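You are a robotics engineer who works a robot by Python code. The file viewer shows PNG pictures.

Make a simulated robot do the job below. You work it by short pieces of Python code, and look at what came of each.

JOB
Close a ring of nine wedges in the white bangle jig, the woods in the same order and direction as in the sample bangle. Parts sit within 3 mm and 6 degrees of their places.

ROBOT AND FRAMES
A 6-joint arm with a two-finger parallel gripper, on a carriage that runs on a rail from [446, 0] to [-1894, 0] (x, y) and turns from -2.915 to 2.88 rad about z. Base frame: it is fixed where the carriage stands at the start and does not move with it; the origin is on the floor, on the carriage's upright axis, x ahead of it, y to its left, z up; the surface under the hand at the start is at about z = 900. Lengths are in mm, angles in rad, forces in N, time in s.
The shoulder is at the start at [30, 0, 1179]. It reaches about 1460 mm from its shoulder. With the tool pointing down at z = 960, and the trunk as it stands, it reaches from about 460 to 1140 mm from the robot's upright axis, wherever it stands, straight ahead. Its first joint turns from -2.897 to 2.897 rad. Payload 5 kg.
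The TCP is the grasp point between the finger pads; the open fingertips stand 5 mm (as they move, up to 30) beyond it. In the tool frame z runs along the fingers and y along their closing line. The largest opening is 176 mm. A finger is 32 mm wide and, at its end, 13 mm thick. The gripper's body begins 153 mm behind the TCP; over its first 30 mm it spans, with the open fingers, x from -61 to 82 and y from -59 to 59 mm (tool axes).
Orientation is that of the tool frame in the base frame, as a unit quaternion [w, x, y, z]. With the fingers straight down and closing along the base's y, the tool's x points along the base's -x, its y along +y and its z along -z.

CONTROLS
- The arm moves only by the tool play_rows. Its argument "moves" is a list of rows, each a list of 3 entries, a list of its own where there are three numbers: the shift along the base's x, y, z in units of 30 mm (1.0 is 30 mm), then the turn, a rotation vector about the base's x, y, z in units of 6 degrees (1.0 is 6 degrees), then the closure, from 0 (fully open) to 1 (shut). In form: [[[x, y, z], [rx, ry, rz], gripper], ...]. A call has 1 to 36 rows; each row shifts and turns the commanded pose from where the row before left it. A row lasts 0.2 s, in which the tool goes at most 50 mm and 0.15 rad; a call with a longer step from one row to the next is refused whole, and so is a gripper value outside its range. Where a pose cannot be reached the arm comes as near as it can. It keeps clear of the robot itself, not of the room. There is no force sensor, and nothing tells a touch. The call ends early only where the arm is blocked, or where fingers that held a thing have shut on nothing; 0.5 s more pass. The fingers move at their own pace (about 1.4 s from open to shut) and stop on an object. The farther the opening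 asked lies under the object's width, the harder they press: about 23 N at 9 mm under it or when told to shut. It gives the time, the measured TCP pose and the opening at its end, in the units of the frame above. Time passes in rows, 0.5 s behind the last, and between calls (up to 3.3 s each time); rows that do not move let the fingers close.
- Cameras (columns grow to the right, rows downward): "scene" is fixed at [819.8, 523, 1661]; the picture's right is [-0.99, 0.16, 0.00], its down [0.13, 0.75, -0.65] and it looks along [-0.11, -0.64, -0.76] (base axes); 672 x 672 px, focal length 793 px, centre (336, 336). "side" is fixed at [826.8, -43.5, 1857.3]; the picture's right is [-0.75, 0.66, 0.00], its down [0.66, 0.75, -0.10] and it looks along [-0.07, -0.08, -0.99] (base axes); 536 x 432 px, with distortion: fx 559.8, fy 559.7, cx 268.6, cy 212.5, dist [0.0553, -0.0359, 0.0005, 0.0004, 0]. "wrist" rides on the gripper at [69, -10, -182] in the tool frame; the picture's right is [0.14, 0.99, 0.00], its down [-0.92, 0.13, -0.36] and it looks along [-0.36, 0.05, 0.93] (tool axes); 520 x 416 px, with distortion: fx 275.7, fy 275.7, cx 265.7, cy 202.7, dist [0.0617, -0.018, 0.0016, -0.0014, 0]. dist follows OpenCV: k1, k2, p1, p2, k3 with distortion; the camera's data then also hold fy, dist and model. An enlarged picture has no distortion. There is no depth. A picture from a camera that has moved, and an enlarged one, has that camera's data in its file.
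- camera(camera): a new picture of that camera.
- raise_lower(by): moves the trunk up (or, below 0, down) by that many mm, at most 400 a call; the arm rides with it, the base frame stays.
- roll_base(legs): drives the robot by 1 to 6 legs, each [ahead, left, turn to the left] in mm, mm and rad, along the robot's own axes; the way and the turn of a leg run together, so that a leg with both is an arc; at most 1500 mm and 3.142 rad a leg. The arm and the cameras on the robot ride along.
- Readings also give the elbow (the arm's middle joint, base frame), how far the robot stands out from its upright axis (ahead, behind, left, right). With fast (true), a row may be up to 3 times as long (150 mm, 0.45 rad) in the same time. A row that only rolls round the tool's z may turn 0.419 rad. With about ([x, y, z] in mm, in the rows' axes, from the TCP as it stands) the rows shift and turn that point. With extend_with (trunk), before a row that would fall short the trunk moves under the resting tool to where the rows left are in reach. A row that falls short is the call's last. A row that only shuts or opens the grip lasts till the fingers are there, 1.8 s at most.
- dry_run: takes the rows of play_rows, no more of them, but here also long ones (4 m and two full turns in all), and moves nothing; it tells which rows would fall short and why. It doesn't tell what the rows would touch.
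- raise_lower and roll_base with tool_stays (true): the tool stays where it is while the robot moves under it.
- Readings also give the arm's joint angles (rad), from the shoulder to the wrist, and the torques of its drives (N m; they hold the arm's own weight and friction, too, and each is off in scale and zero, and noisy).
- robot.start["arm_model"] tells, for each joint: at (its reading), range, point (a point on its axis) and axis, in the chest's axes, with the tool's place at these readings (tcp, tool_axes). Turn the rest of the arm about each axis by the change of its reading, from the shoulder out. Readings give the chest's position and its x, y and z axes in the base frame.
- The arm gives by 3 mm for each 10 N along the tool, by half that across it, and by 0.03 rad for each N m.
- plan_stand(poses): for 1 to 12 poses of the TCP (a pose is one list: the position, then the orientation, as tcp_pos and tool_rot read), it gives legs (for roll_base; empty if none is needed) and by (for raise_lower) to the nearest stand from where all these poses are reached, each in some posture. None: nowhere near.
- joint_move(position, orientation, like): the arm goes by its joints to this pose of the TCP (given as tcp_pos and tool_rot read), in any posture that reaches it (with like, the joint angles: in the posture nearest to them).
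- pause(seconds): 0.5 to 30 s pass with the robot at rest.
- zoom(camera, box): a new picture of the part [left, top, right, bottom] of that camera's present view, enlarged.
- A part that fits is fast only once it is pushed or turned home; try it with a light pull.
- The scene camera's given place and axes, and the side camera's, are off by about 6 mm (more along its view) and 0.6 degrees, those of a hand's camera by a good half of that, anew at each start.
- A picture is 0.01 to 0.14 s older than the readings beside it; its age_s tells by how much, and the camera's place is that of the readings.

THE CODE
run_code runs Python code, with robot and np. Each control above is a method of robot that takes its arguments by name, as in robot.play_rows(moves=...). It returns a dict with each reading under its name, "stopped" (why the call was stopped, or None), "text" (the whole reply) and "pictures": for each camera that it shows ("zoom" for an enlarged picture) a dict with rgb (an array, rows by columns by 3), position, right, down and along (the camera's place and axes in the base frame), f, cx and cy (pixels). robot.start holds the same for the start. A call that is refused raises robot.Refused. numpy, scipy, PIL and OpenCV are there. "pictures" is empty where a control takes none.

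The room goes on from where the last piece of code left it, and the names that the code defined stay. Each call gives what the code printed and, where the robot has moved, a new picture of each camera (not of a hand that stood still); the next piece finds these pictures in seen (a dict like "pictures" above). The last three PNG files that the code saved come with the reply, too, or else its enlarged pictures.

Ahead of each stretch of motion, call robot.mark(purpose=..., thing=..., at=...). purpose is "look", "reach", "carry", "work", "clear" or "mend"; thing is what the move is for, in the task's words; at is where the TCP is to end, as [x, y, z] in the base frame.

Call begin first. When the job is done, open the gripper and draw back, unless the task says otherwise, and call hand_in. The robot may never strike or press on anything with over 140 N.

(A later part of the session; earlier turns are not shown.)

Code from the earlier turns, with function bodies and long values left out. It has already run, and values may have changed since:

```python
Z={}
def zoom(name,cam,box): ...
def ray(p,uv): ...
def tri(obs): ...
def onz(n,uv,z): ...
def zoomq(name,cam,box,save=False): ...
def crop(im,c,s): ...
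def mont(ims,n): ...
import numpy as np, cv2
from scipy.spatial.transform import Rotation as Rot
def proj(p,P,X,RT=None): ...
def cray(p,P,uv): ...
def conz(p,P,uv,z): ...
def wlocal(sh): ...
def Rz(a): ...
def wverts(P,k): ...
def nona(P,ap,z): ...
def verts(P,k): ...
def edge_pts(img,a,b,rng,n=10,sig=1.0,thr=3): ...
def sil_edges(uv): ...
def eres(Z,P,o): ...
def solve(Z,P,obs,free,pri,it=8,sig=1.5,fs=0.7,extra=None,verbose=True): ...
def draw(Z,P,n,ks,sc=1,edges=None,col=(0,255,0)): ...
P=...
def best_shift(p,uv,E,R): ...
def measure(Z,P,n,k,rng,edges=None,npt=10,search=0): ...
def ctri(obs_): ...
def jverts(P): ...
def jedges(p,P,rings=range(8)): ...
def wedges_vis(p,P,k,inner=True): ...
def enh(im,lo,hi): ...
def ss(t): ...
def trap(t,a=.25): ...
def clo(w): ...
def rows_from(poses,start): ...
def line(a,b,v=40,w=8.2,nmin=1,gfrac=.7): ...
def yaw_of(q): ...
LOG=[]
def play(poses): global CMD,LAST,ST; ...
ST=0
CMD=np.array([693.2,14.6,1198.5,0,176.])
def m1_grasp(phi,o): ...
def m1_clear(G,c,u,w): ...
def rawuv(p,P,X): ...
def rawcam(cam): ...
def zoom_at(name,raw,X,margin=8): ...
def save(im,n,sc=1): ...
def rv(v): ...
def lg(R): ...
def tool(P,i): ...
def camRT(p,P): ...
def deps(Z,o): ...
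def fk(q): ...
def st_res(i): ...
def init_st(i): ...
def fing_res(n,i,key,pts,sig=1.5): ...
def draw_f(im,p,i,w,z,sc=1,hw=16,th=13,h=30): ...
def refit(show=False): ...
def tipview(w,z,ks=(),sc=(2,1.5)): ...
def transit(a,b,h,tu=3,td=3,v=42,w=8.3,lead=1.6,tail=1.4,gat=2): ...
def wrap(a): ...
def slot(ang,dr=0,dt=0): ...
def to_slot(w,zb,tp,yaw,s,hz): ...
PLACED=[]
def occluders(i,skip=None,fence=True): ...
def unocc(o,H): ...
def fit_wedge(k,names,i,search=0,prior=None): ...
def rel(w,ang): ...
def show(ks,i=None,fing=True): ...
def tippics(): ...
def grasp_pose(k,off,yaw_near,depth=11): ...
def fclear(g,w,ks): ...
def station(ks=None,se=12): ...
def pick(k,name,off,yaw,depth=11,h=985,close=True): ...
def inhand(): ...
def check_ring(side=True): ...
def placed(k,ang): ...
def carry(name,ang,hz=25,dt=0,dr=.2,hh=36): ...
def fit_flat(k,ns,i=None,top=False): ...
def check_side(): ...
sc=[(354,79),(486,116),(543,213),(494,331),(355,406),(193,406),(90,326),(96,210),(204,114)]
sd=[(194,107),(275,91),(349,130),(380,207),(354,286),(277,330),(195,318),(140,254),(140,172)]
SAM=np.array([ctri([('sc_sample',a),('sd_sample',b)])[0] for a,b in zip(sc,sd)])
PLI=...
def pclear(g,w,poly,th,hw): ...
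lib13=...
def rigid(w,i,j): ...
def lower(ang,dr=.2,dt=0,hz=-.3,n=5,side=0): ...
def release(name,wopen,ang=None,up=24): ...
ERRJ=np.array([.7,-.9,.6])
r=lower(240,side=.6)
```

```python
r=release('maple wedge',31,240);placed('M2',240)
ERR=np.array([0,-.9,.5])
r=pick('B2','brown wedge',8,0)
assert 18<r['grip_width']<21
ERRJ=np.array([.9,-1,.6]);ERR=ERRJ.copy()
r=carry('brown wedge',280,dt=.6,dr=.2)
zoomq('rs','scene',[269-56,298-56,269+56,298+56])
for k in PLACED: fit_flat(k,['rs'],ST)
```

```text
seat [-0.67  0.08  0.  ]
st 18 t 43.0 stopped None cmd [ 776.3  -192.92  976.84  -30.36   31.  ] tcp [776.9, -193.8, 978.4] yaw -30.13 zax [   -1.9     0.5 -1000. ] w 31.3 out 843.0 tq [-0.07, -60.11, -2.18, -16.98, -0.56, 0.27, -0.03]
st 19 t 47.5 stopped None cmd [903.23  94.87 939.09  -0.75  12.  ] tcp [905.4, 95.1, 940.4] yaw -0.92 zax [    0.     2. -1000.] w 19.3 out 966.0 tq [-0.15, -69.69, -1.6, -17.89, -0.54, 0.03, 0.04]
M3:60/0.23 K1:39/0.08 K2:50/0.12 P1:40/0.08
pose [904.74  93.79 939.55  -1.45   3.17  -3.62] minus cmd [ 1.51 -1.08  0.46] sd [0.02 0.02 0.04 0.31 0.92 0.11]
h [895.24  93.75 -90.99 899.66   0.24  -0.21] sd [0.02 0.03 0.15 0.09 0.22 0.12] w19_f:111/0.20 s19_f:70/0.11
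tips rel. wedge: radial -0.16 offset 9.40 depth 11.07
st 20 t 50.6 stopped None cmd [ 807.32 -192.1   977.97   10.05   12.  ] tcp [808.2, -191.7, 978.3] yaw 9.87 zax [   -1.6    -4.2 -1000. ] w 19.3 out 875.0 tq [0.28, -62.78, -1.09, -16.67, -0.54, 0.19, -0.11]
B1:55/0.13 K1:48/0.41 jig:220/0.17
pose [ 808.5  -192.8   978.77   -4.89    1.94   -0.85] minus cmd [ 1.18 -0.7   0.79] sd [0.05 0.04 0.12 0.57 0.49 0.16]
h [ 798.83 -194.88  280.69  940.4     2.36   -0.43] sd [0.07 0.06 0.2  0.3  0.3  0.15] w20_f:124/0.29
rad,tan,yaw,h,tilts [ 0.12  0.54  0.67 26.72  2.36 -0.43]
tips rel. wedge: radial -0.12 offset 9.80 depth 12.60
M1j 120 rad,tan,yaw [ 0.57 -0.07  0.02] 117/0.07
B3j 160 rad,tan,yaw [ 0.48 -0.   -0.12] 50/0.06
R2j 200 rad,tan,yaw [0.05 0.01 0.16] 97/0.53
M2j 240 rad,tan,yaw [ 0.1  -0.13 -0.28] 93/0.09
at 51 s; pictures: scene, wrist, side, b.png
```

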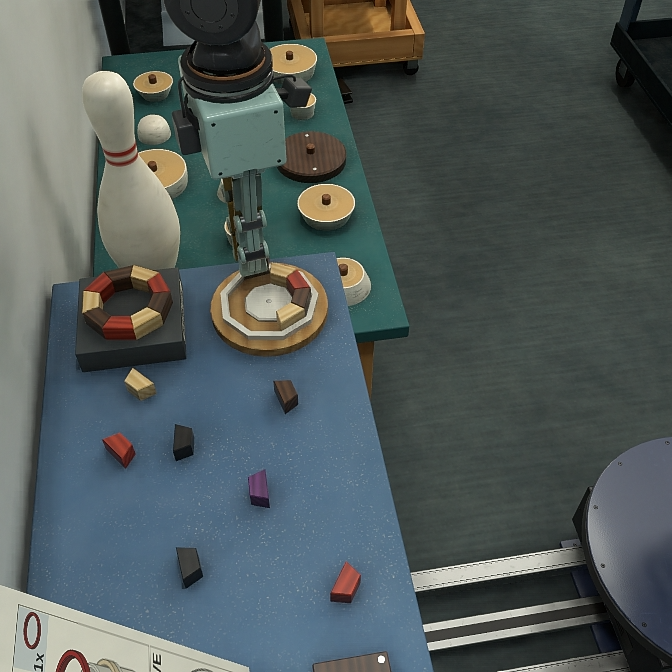

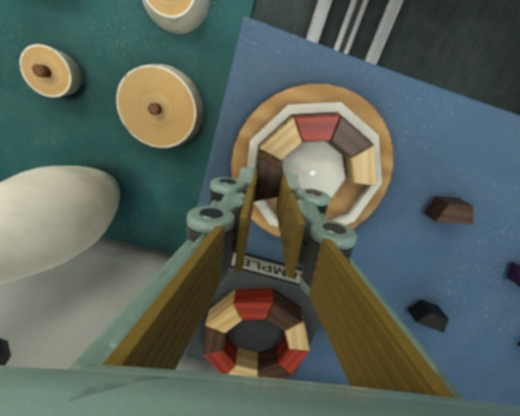

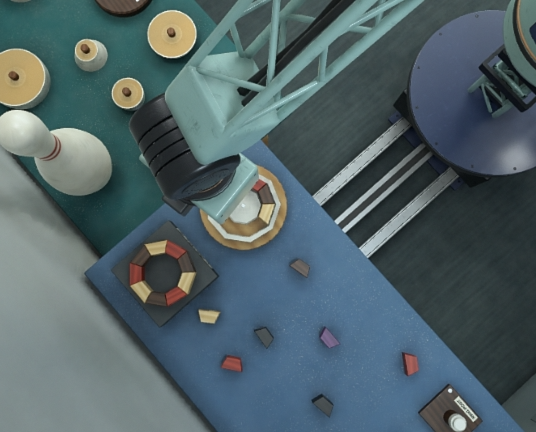

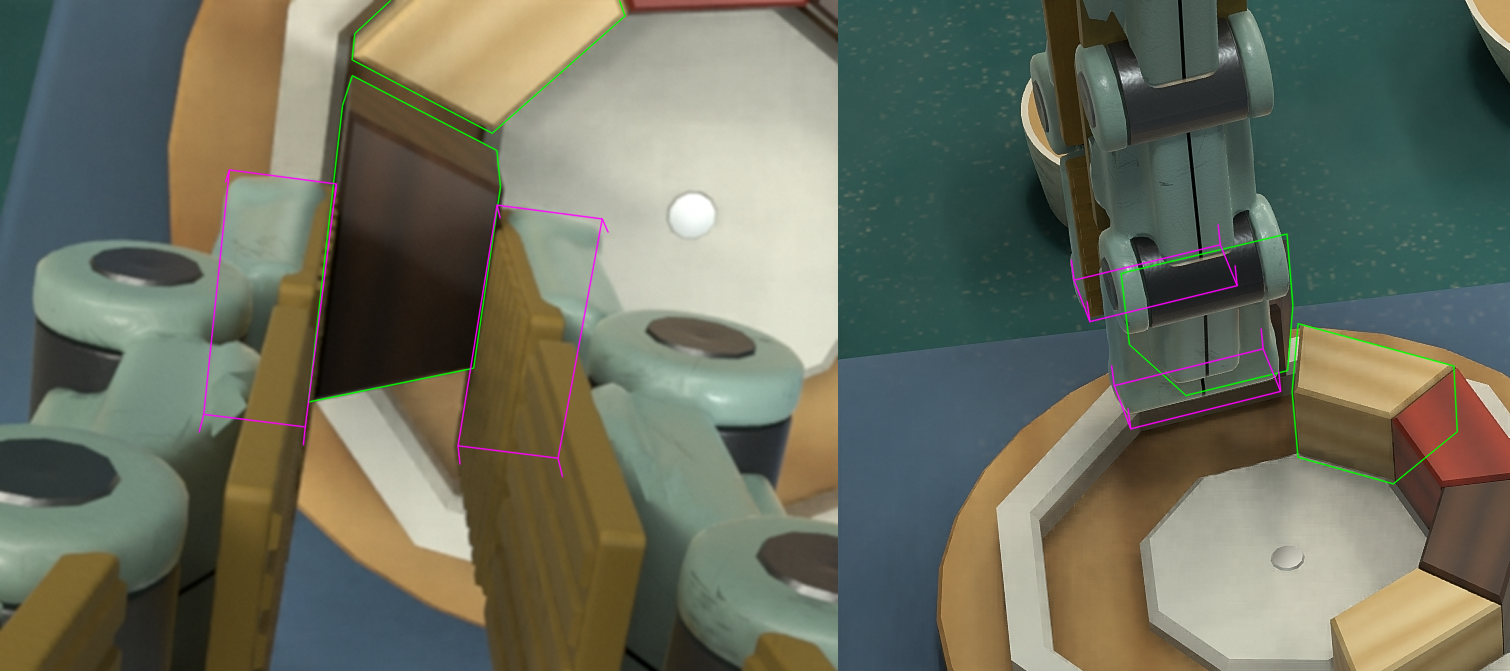

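```python
lib14=r'''
def carry(name,ang,hz=25,dt=0,dr=.2,hh=36,lead=1.8):
    w=P['w_h'].copy();w[4:]=0;t=P['t_%d'%ST][:3];s=slot(ang,dr,dt);tp=to_slot(w,w[3],t,CMD[3]+np.degrees(P['t_%d'%ST][5]*1e-3),s,hz)
    tgt=np.r_[tp[:3]-ERRJ,tp[3],CMD[4]];ps=transit(CMD,tgt,tgt[2]-hz+hh,lead=lead,tail=1.2)
    robot.mark(purpose='carry',thing=name+' to its place in the jig',at=[float(tp[0]),float(tp[1]),float(tp[2]-hz)])
    r=play(ps);LOG[-1]['held']=True;P['w_h']=np.r_[s,P['jz'][0]+.85+hz,0,0]
    station();P['w_h']=rigid(w,ST-1,ST);print('rigid',rel(P['w_h'],ang))
    fit_wedge('h',tippics(),ST,prior=(P['w_h'].copy(),[.3,.3,.5,.05,.05,.05]));print('rad,tan,yaw,h,tilts',rel(P['w_h'],ang));inhand()
    zoomq('rs','scene',[269-56,298-56,269+56,298+56])
    for k in PLACED: fit_flat(k,['rs','w%d_jig'%ST],ST)
    show(['h']+PLACED[-1:]);return r
'''
open('lib.py','a').write(lib14);exec(lib14)
P['w_h']=rigid(np.array([895.24,93.75,-90.99,899.66,0,0]),19,20);print(rel(P['w_h'],280))
fit_wedge('h',['w20_f'],20,prior=(P['w_h'].copy(),[.3,.3,.5,.05,.05,.05]));print(rel(P['w_h'],280))
ERRJ=np.array([1.2,-1,.7])
r=lower(280,side=.5)
```

```text
[ 0.03  0.94 -0.05 25.19 -0.16 -0.05]
h [ 799.19 -194.78  -80.    938.87   -0.17   -0.05] sd [0.03 0.03 0.18 0.05 0.05 0.05] w20_f:109/0.21
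[ 0.08  0.91 -0.01 25.19 -0.17 -0.05]
st 21 t 52.1 stopped None cmd [ 806.44 -192.23  952.53   10.06   12.  ] tcp [807.4, -192.4, 953.9] yaw 9.87 zax [   -1.6    -4.2 -1000. ] w 19.3 out 874.0 tq [-0.43, -62.62, -1.84, -16.17, -0.53, 0.0, -0.02]
B1:55/0.10 K1:47/0.49 jig:202/0.15
pose [ 807.83 -192.7   953.64   -4.36    1.63   -1.72] minus cmd [ 1.39 -0.47  1.11] sd [0.04 0.03 0.12 0.53 0.42 0.17]
rad,tan,yaw,h,tilts [-0.16  0.27 -0.05  0.06 -0.14 -0.06]
at 52 s; pictures: scene, wrist, side, b.png
```

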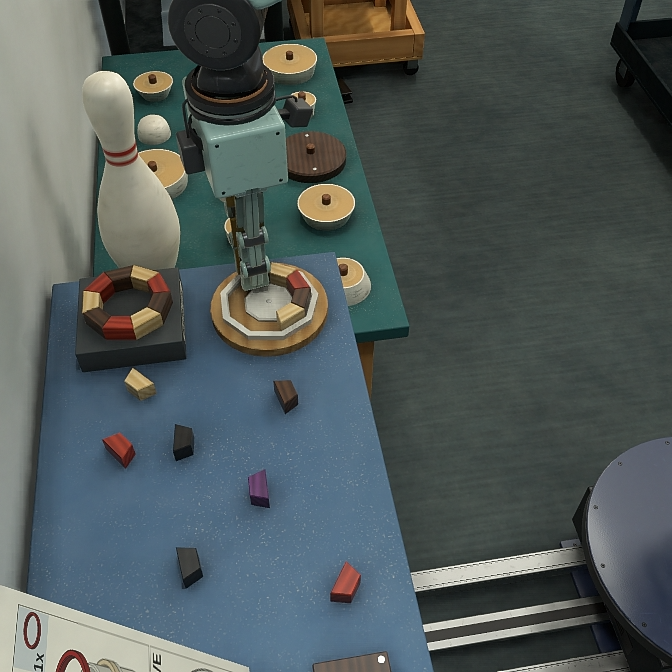

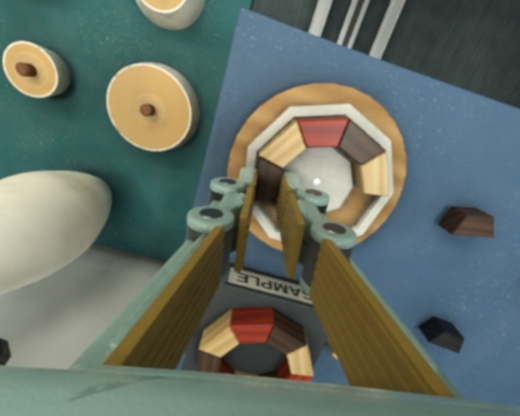

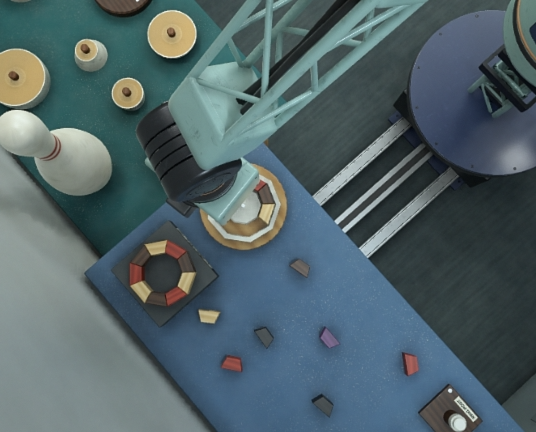

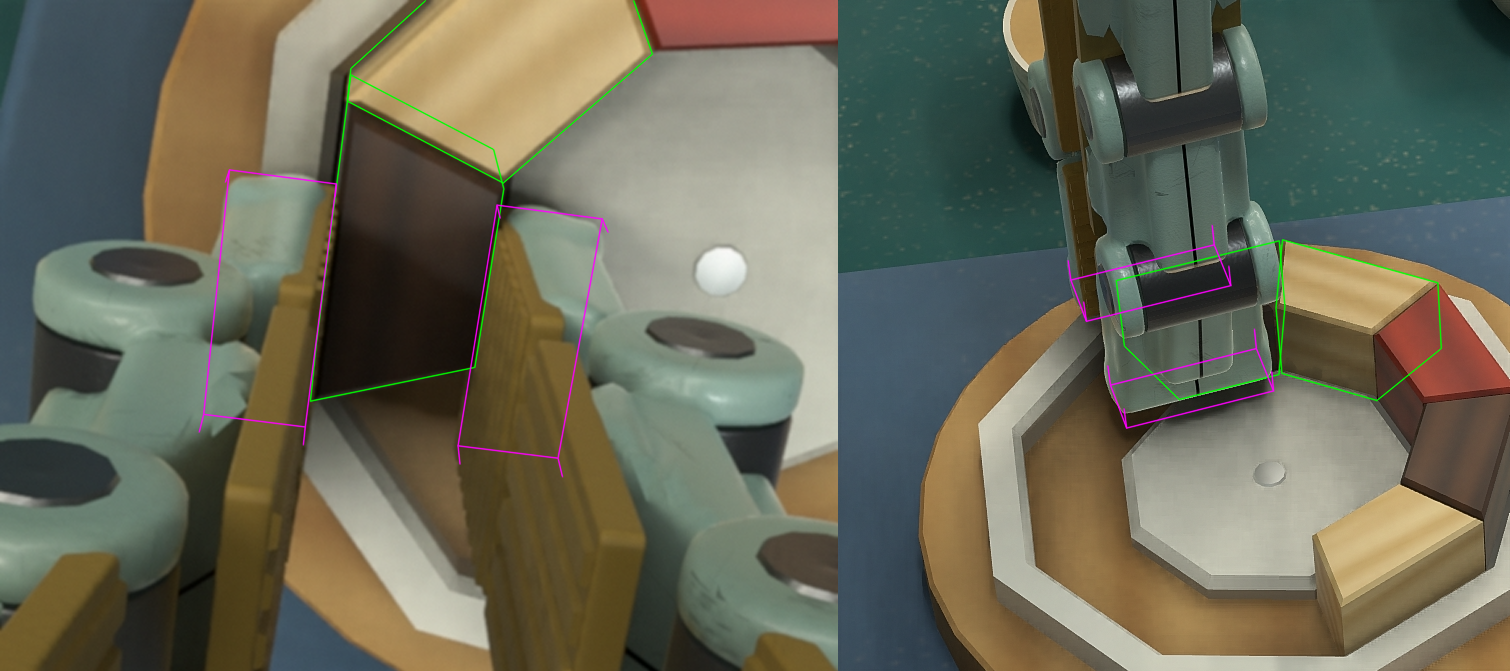

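```python
post=ctri([('sd_ctrl',(333,372)),('wr_ctrl',(374,84))])[0];print('post top',post,'base corners',conz(Z['sd_ctrl'],P,(262,100),899),conz(Z['sd_ctrl'],P,(53,294),899))
assert post[2]<1060 and post[1]>305
r=release('brown wedge',31,280);placed('B2',280)
ERR=np.array([.5,-1,.4])
r=pick('R3','red wedge',8,55)
assert 18<r['grip_width']<21
check_side()
ERRJ=np.array([1.1,-.7,.7])
r=carry('red wedge',320,dt=.6,dr=.2)
```

```text
post top [765.71 326.86 942.74] base corners [730.9  287.38 899.  ] [800.46 287.29 899.  ]
st 22 t 53.5 stopped None cmd [ 806.44 -192.23  976.53   10.06   31.  ] tcp [806.8, -192.9, 978.3] yaw 9.87 zax [    0.3    -4.  -1000. ] w 31.1 out 873.0 tq [-1.14, -61.07, -2.31, -17.21, -0.65, 0.15, 0.04]
st 23 t 57.5 stopped None cmd [761.07 227.42 939.19  55.32  12.  ] tcp [762.1, 226.4, 940.1] yaw 55.18 zax [    0.9    -1.8 -1000. ] w 19.1 out 834.0 tq [-0.35, -61.65, -1.53, -15.33, -0.49, 0.02, -0.02]
K2:43/0.21 P1:59/0.29
pose [762.11 226.67 939.65  -1.35  -5.36  -4.64] minus cmd [ 1.04 -0.75  0.46] sd [0.05 0.11 0.22 1.27 1.14 0.58]
h [757.42 219.45 -34.97 900.19  -0.14  -0.35] sd [0.02 0.02 0.1  0.05 0.11 0.12] w23_f:109/0.35 s23_f:53/0.13
tips rel. wedge: radial -0.15 offset 8.66 depth 11.51
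M1j 120 rad,tan,yaw [ 0.57 -0.05  0.07] 92/0.19
B3j 160 rad,tan,yaw [ 0.43 -0.63 -0.13] 92/0.13
R2j 200 rad,tan,yaw [ 0.19  0.9  -0.2 ] 98/0.28
M2j 240 rad,tan,yaw [ 0.12 -1.13 -0.31] 90/0.24
B2j 280 rad,tan,yaw [-0.31  0.19 -0.01] 111/0.14
st 24 t 60.8 stopped None cmd [ 826.88 -173.26  977.44   50.04   12.  ] tcp [828.3, -173.4, 976.6] yaw 50.06 zax [    0.7    -6.3 -1000. ] w 19.1 out 899.0 tq [0.13, -64.1, -1.86, -18.23, -0.38, 0.37, -0.08]
jig:182/0.16
pose [ 828.08 -173.86  977.22   -6.39   -1.21   -0.5 ] minus cmd [ 1.21 -0.6  -0.22] sd [0.1  0.11 0.14 1.48 1.51 1.4 ]
rigid [ 0.21  0.57 -0.03 24.13 -0.26  0.23]
h [ 822.67 -180.75  -39.85  937.75   -0.25    0.22] sd [0.02 0.02 0.12 0.03 0.05 0.05] w24_f:108/0.11 s24_f:38/0.25
rad,tan,yaw,h,tilts [ 0.2   0.58  0.13 24.06 -0.25  0.22]
tips rel. wedge: radial -0.11 offset 8.64 depth 11.49
M1j 120 rad,tan,yaw [ 0.54 -0.05  0.04] 119/0.10 74/0.35
B3j 160 rad,tan,yaw [ 0.37  0.02 -0.44] 52/0.23 97/0.22
R2j 200 rad,tan,yaw [ 0.09  1.62 -0.29] 56/0.11 59/0.29
M2j 240 rad,tan,yaw [ 0.12 -0.92 -0.32] 55/0.16 44/0.44
B2j 280 rad,tan,yaw [-0.34  0.16  0.15] 26/0.25 67/0.17
at 61 s; pictures: scene, wrist, side, c.png, b.png
```

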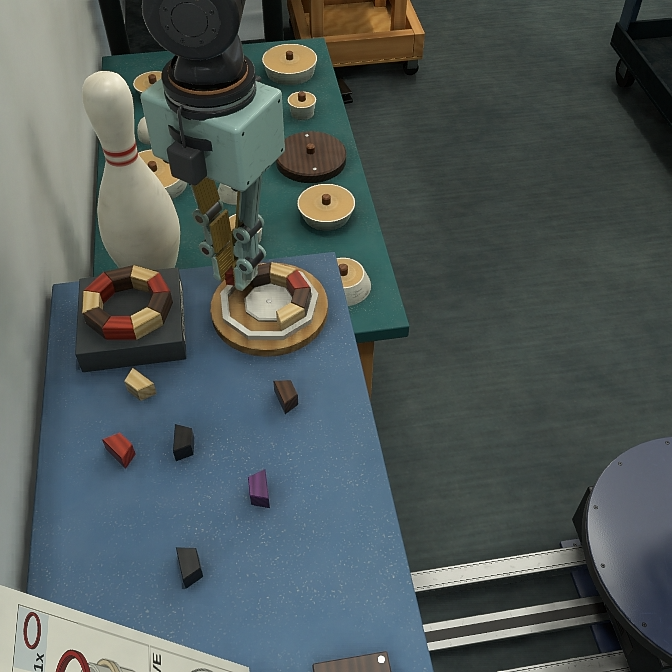

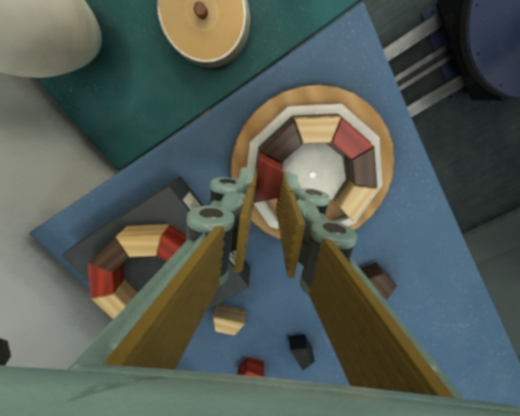

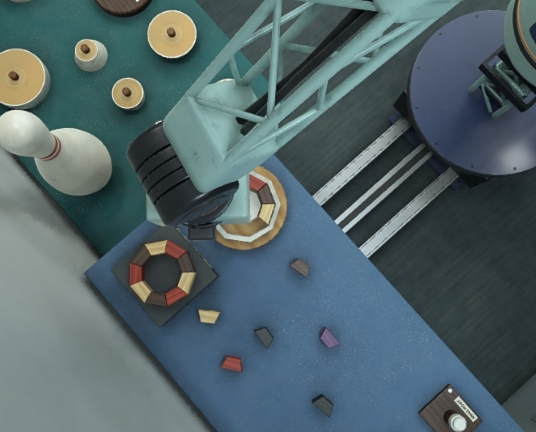

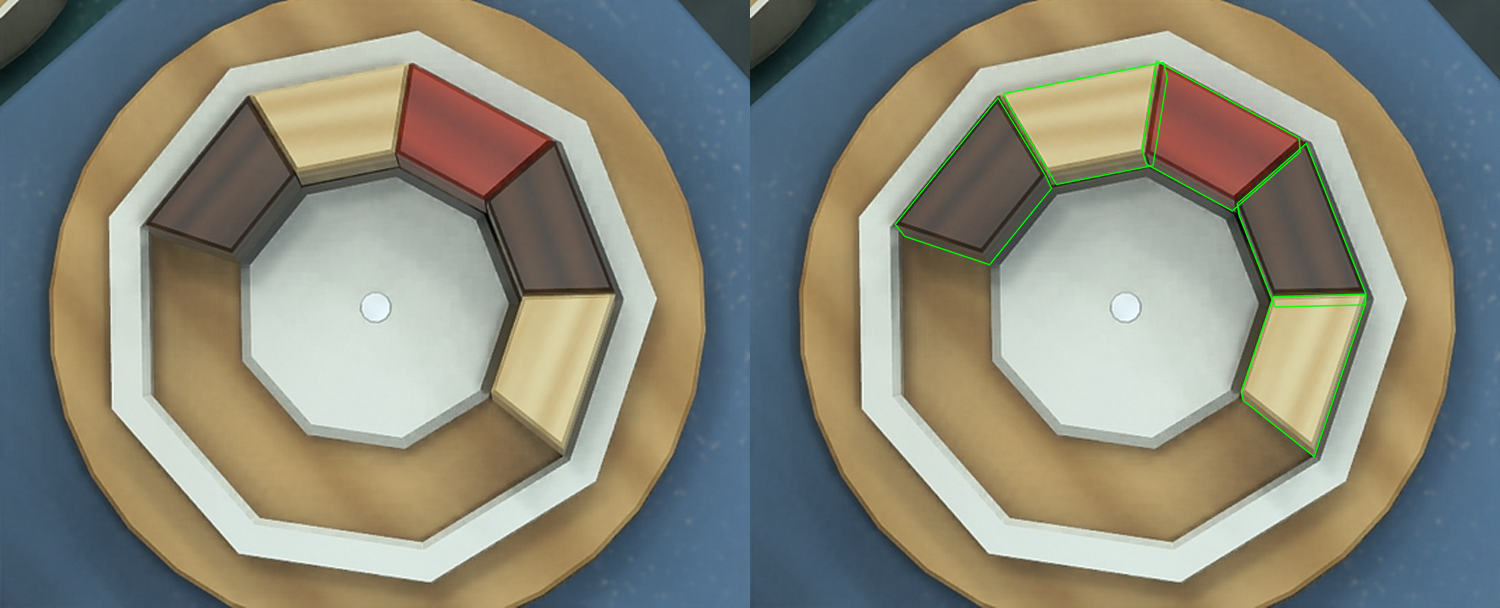

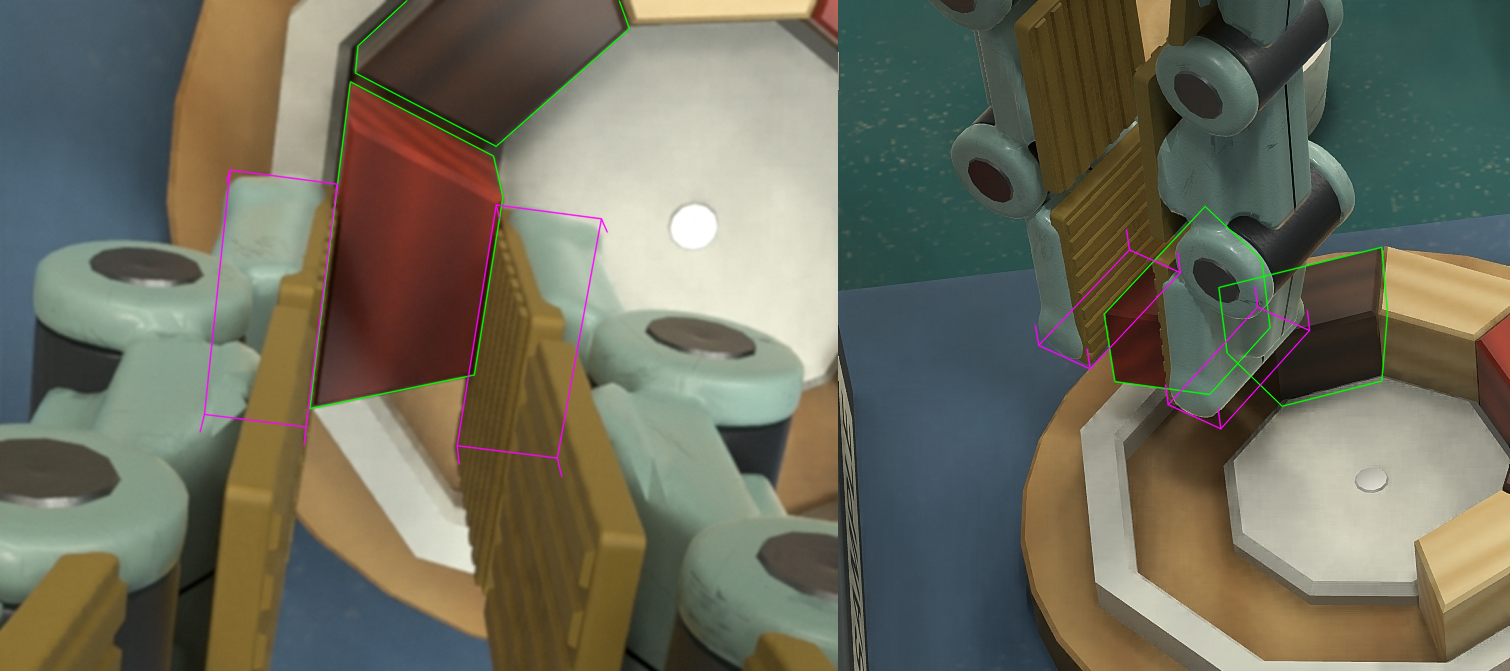

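```python
P['w_R2j'][:3]=slot(200,.1,-.2);P['w_M2j'][:3]=slot(240,.1,-.13)
ERRJ=np.array([1.3,-.7,.7])
r=lower(320,dr=.35,dt=0,side=.6)
```

```text
st 25 t 62.3 stopped None cmd [ 826.59 -173.77  952.62   49.91   12.  ] tcp [827.9, -173.3, 952.9] yaw 50.06 zax [    0.7    -6.3 -1000. ] w 19.1 out 899.0 tq [0.22, -63.47, -1.81, -16.44, -0.71, 0.09, 0.09]
jig:168/0.16
pose [ 827.52 -173.54  953.44   -6.7    -1.78    1.72] minus cmd [0.93 0.23 0.82] sd [0.07 0.08 0.14 1.48 1.52 1.4 ]
rad,tan,yaw,h,tilts [-0.42  0.47  0.13  0.28 -0.27  0.19]
at 62 s; pictures: scene, wrist, side, b.png
```

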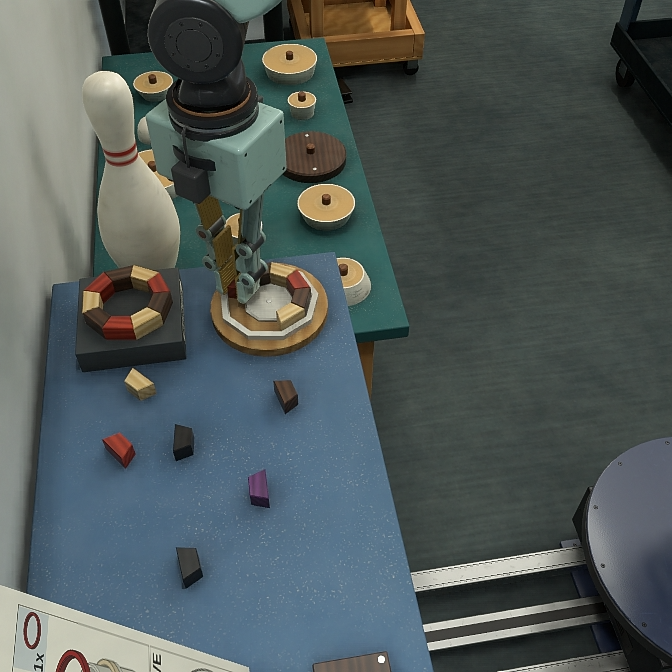

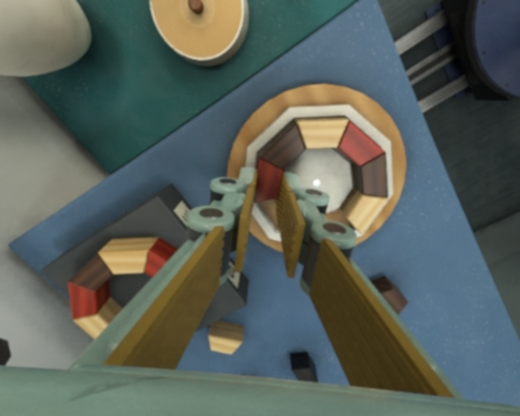

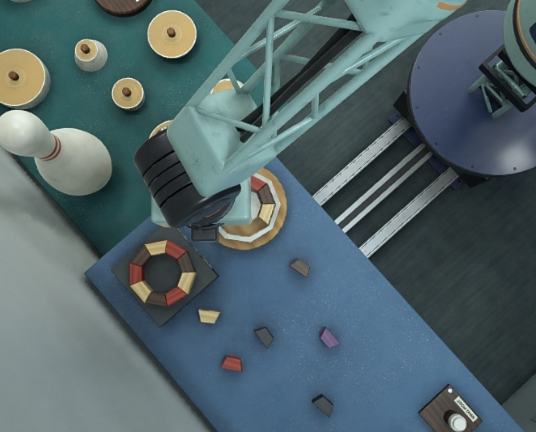

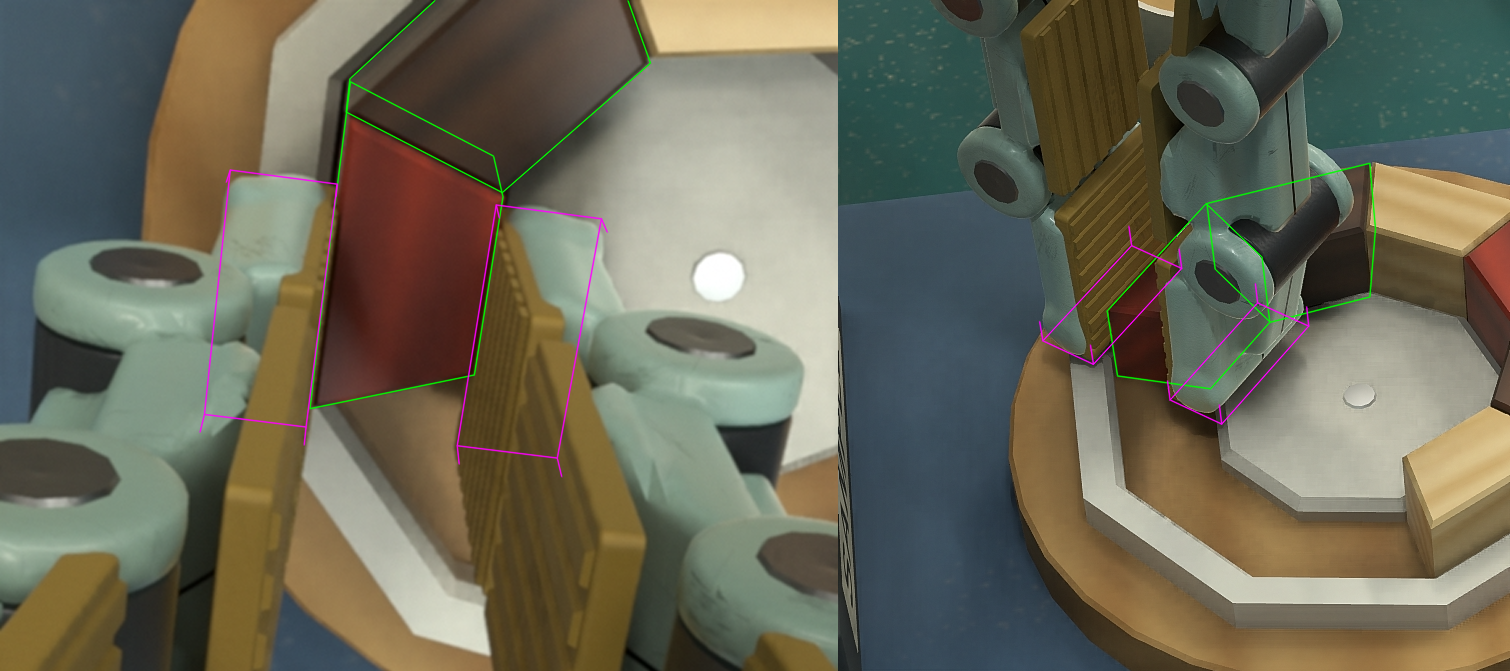

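```python
lib15=r'''
def release(name,wopen,ang=None,up=24,dr=.2,dt=0,thr=.65):
    a=CMD.copy();ps=[]
    if ang is not None:
        d=np.r_[slot(ang,dr,dt)[:2]-P['w_h'][:2],min(0,-rel(P['w_h'],ang)[3])]
        if np.linalg.norm(d)>thr: a[:3]+=d;ps.append(a.copy());print('seat',d)
        P['w_h'][:2]+=d[:2]*.8*len(ps)
    robot.mark(purpose='clear',thing=name,at=[float(a[0]),float(a[1]),float(a[2]+up)])
    a[4]=wopen;ps.append(a.copy())
    for f in(.25,.75,1): b=a.copy();b[2]+=up*f;ps.append(b)
    return play(ps)
'''
open('lib.py','a').write(lib15);exec(lib15)
r=release('red wedge',31,320,dr=.5,dt=-.1);placed('R3',320)
ERR=np.array([1.2,-1,.5])
r=pick('R1','red wedge',-8,-53,h=1003)
assert 18<r['grip_width']<21 and r['stopped'] is None
check_side()
ERRJ=np.array([1.1,-.7,.5])
r=carry('red wedge',80,dt=-.6,dr=.2,hh=38)
```

```text
seat [ 0.34 -1.03 -0.28]
st 26 t 64.1 stopped None cmd [ 826.93 -174.8   976.34   49.91   31.  ] tcp [827.9, -175.6, 976.9] yaw 50.06 zax [    3.4    -7.2 -1000. ] w 31.4 out 899.0 tq [0.45, -63.89, -1.48, -16.86, -0.39, 0.29, -0.01]
st 27 t 69.1 stopped None cmd [978.28  22.79 939.09 -52.97  12.  ] tcp [979.7, 21.8, 939.5] yaw -52.98 zax [    0.     -4.5 -1000. ] w 19.1 out 1051.0 tq [-0.74, -74.85, -1.68, -19.95, -0.56, 0.16, -0.02]
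M3:25/0.21 B1:30/0.27 K1:60/0.20
pose [979.29  22.34 938.76  -4.4    6.54   1.29] minus cmd [ 1.01 -0.45 -0.33] sd [0.02 0.04 0.11 0.95 0.47 0.2 ]
h [974.53  28.14  36.99 899.87   0.06   0.11] sd [0.02 0.03 0.11 0.07 0.13 0.09] w27_f:120/0.24 s27_f:103/0.20
tips rel. wedge: radial 0.08 offset -7.48 depth 12.07
M1j 120 rad,tan,yaw [ 0.55 -0.03  0.08] 84/0.20
B3j 160 rad,tan,yaw [ 0.44 -0.61 -0.13] 84/0.15
R2j 200 rad,tan,yaw [ 0.14 -0.09 -0.19] 98/0.15
M2j 240 rad,tan,yaw [ 0.15 -0.19 -0.26] 98/0.18
B2j 280 rad,tan,yaw [-0.22  0.07 -0.12] 108/0.16
R3j 320 rad,tan,yaw [ 0.15 -0.16 -0.1 ] 92/0.09
st 28 t 71.8 stopped None cmd [ 805.21 -115.7   977.08   -9.88   12.  ] tcp [807.0, -116.0, 976.2] yaw -9.87 zax [   -3.6     4.3 -1000. ] w 19.1 out 871.0 tq [-0.35, -62.36, -1.72, -16.95, -0.55, 0.05, -0.04]
B1:60/0.09 K1:60/0.23 P1:35/0.34 jig:185/0.11
pose [ 806.74 -116.61  976.2     2.34    3.77    0.68] minus cmd [ 1.52 -0.91 -0.87] sd [0.04 0.05 0.06 0.52 0.54 0.13]
rigid [ 0.33 -0.95  0.04 23.65  0.57  0.11]
h [ 799.25 -115.34   80.17  937.29    0.56    0.15] sd [0.02 0.03 0.13 0.04 0.05 0.05] w28_f:105/0.39 s28_f:39/0.13
rad,tan,yaw,h,tilts [ 0.33 -0.95  0.15 23.61  0.56  0.15]
tips rel. wedge: radial 0.08 offset -7.47 depth 12.05
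M1j 120 rad,tan,yaw [ 0.58 -0.04  0.08] 86/0.12 53/0.71
B3j 160 rad,tan,yaw [ 0.49 -0.53 -0.32] 77/0.19 56/0.09
R2j 200 rad,tan,yaw [0.09 0.16 0.08] 89/0.21 77/0.43
M2j 240 rad,tan,yaw [ 0.12 -0.16 -0.26] 64/0.16 97/0.37
B2j 280 rad,tan,yaw [-0.34  0.12 -0.1 ] 83/0.09
R3j 320 rad,tan,yaw [ 0.   -0.04 -0.43] 27/0.14 38/0.14
at 72 s; pictures: scene, wrist, side, c.png, b.png
```

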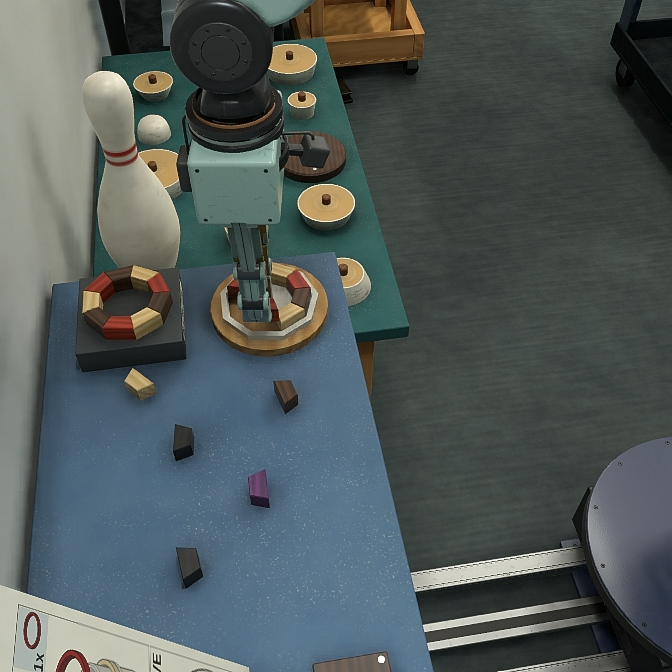

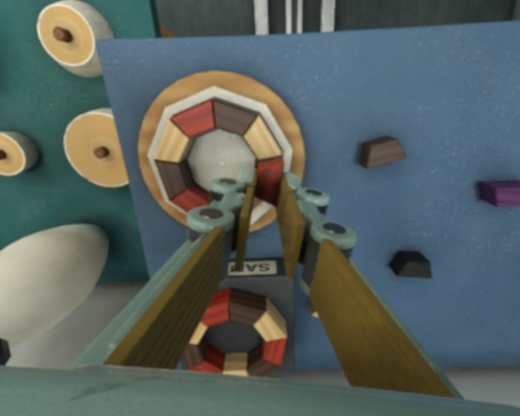

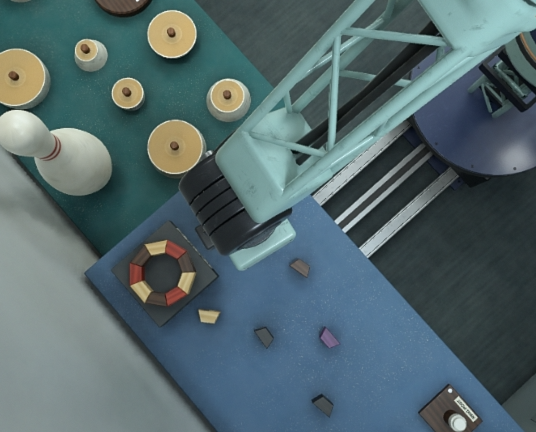

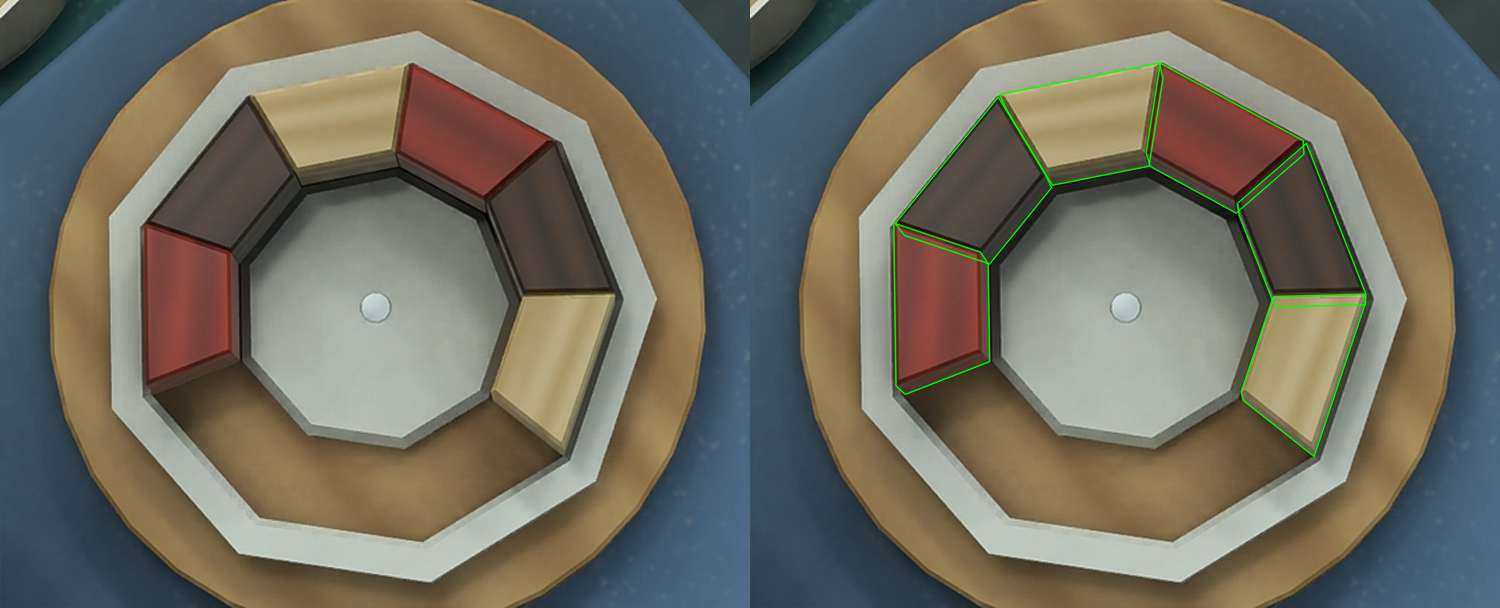

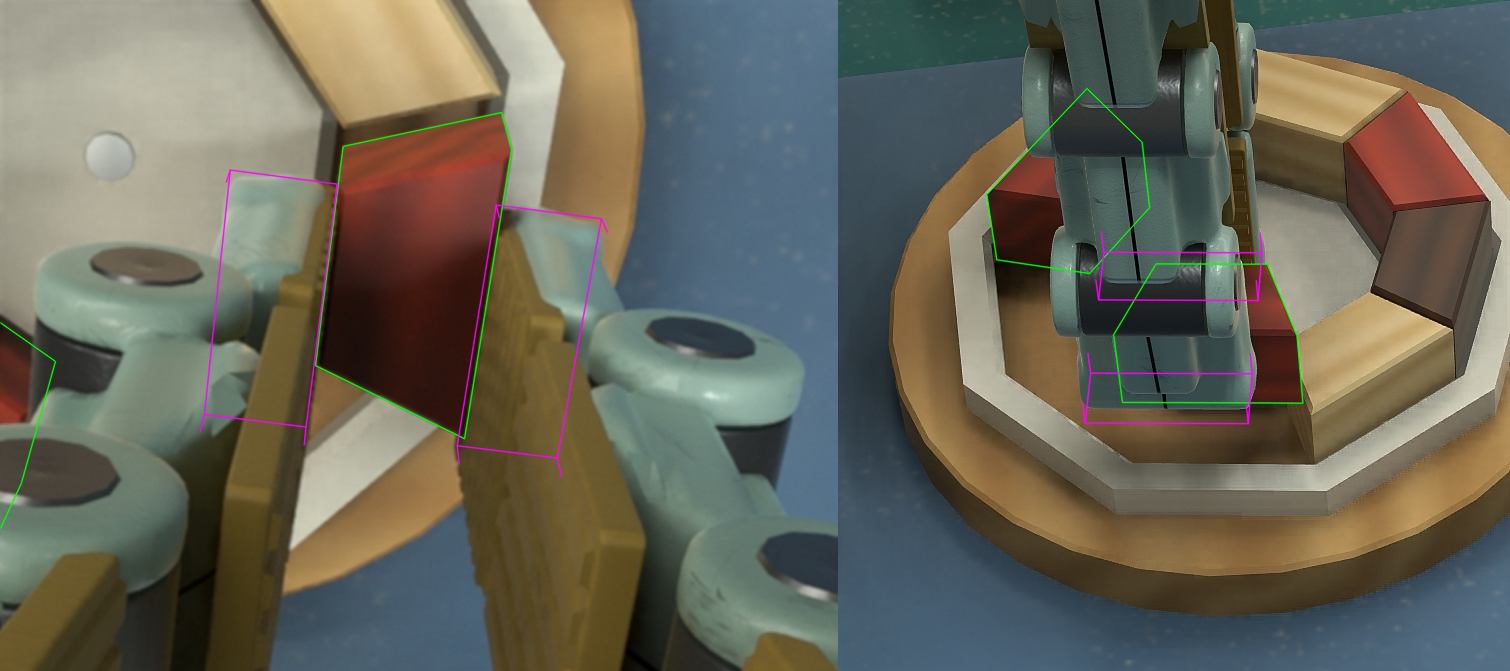

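```python
ERRJ=np.array([1.4,-.7,.7])
r=lower(80,dr=.25,dt=.15,side=-.6)
```

```text
st 29 t 73.2 stopped None cmd [ 804.18 -115.71  952.38  -10.03   12.  ] tcp [806.7, -116.5, 952.5] yaw -9.98 zax [   -3.6     4.3 -1000. ] w 19.1 out 871.0 tq [-0.77, -62.16, -1.46, -15.52, -0.6, 0.29, -0.04]
B1:59/0.09 K1:59/0.34 jig:178/0.12
pose [ 805.95 -117.04  952.44    2.81    3.78    2.43] minus cmd [ 1.78 -1.33  0.06] sd [0.03 0.04 0.05 0.61 0.58 0.14]
rad,tan,yaw,h,tilts [-0.22 -0.25  0.1  -0.16  0.59  0.15]
at 73 s; pictures: scene, wrist, side, b.png
```

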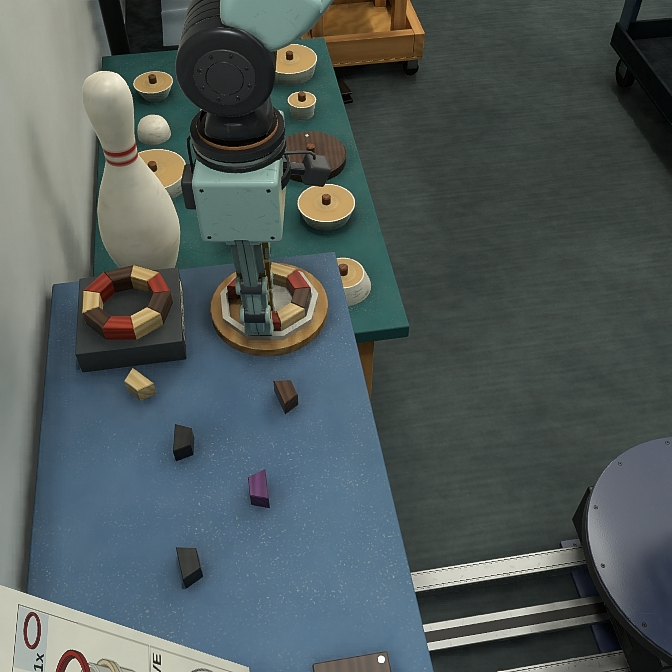

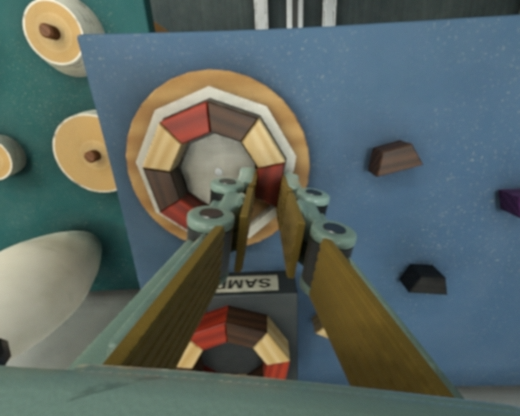

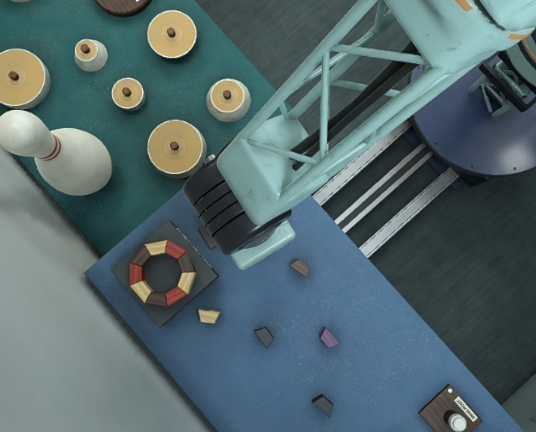

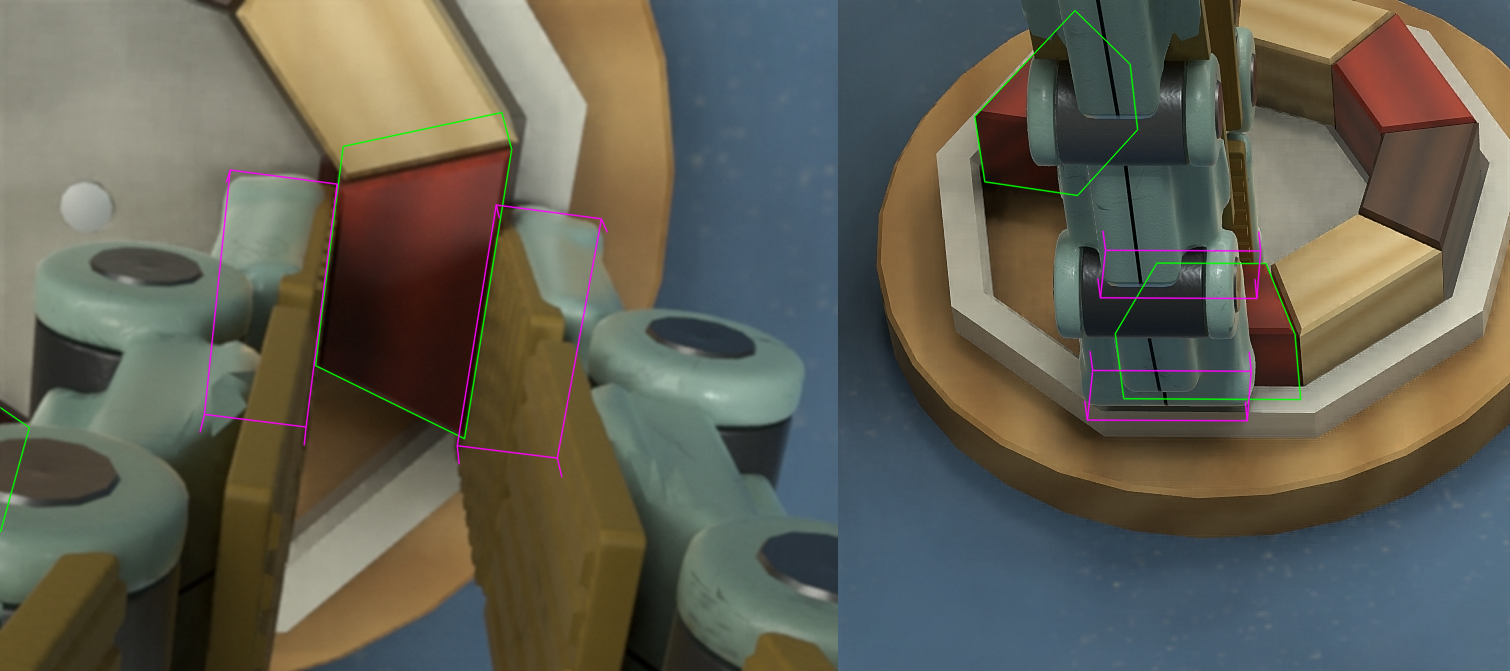

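```python
r=release('red wedge',31,80,dr=.35,dt=.15,thr=.5);placed('R1',80)
ERR=np.array([1.0,-.8,.4])
r=pick('B1','brown wedge',-7.5,-76,h=976)
assert 18<r['grip_width']<21 and r['stopped'] is None
ERRJ=np.array([1.4,-.9,.3])
r=carry('brown wedge',40,dt=-.6,dr=.2,hh=36,lead=2)
```

```text
seat [-0.3   0.63  0.  ]
st 30 t 74.7 stopped None cmd [ 803.88 -115.09  976.38  -10.03   31.  ] tcp [804.0, -117.0, 976.2] yaw -9.98 zax [    0.3     4.  -1000. ] w 30.9 out 868.0 tq [0.4, -61.28, -2.37, -16.9, -0.49, 0.29, -0.14]
st 31 t 79.0 stopped None cmd [787.34 -20.32 939.19 -76.36  12.  ] tcp [789.1, -20.7, 939.0] yaw -76.51 zax [   -2.8    -0.3 -1000. ] w 19.4 out 856.0 tq [0.47, -60.64, -1.42, -15.19, -0.58, 0.22, 0.0]
M3:60/0.14 K1:49/0.15 P1:57/0.15 jig:88/0.09
pose [788.74 -21.06 939.2    2.05   4.29  -1.16] minus cmd [ 1.4  -0.74  0.01] sd [0.02 0.05 0.05 0.57 0.39 0.22]
h [786.81 -13.87  13.65 899.45   0.06  -0.06] sd [0.02 0.03 0.12 0.07 0.11 0.12] w31_f:127/0.11 s31_f:97/0.15
tips rel. wedge: radial 0.07 offset -7.36 depth 11.22
st 32 t 81.3 stopped None cmd [ 826.19 -134.29  978.13  -50.06   12.  ] tcp [826.6, -134.3, 978.7] yaw -50.05 zax [    2.7     1.  -1000. ] w 19.4 out 898.0 tq [0.72, -62.63, -1.33, -17.68, -0.58, 0.12, -0.18]
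M3:58/0.19 K1:60/0.16 jig:184/0.13
pose [ 827.48 -134.6   977.95   -0.46   -1.69   -0.68] minus cmd [ 1.29 -0.31 -0.19] sd [0.05 0.04 0.07 0.44 0.57 0.13]
rigid [ 0.64 -0.21 -0.04 24.48 -0.02 -0.37]
h [ 822.73 -129.08   40.    938.22   -0.02   -0.36] sd [0.02 0.02 0.12 0.04 0.05 0.04] w32_f:108/0.13 s32_f:78/0.22
rad,tan,yaw,h,tilts [ 0.59 -0.24 -0.02 24.54 -0.02 -0.36]
tips rel. wedge: radial 0.11 offset -7.33 depth 11.24
M1j 120 rad,tan,yaw [0.62 0.07 0.06] 96/0.11 70/0.33
B3j 160 rad,tan,yaw [ 0.47 -0.08 -0.22] 61/0.32 83/0.33
R2j 200 rad,tan,yaw [0.09 0.19 0.  ] 84/0.13 98/0.25
M2j 240 rad,tan,yaw [ 0.08 -0.13 -0.22] 95/0.11 73/0.23
B2j 280 rad,tan,yaw [-0.38  0.06 -0.2 ] 29/0.04
R3j unseen
R1j 80 rad,tan,yaw [0.54 0.65 0.03] 93/0.19 60/0.10
at 81 s; pictures: scene, wrist, side, b.png
```

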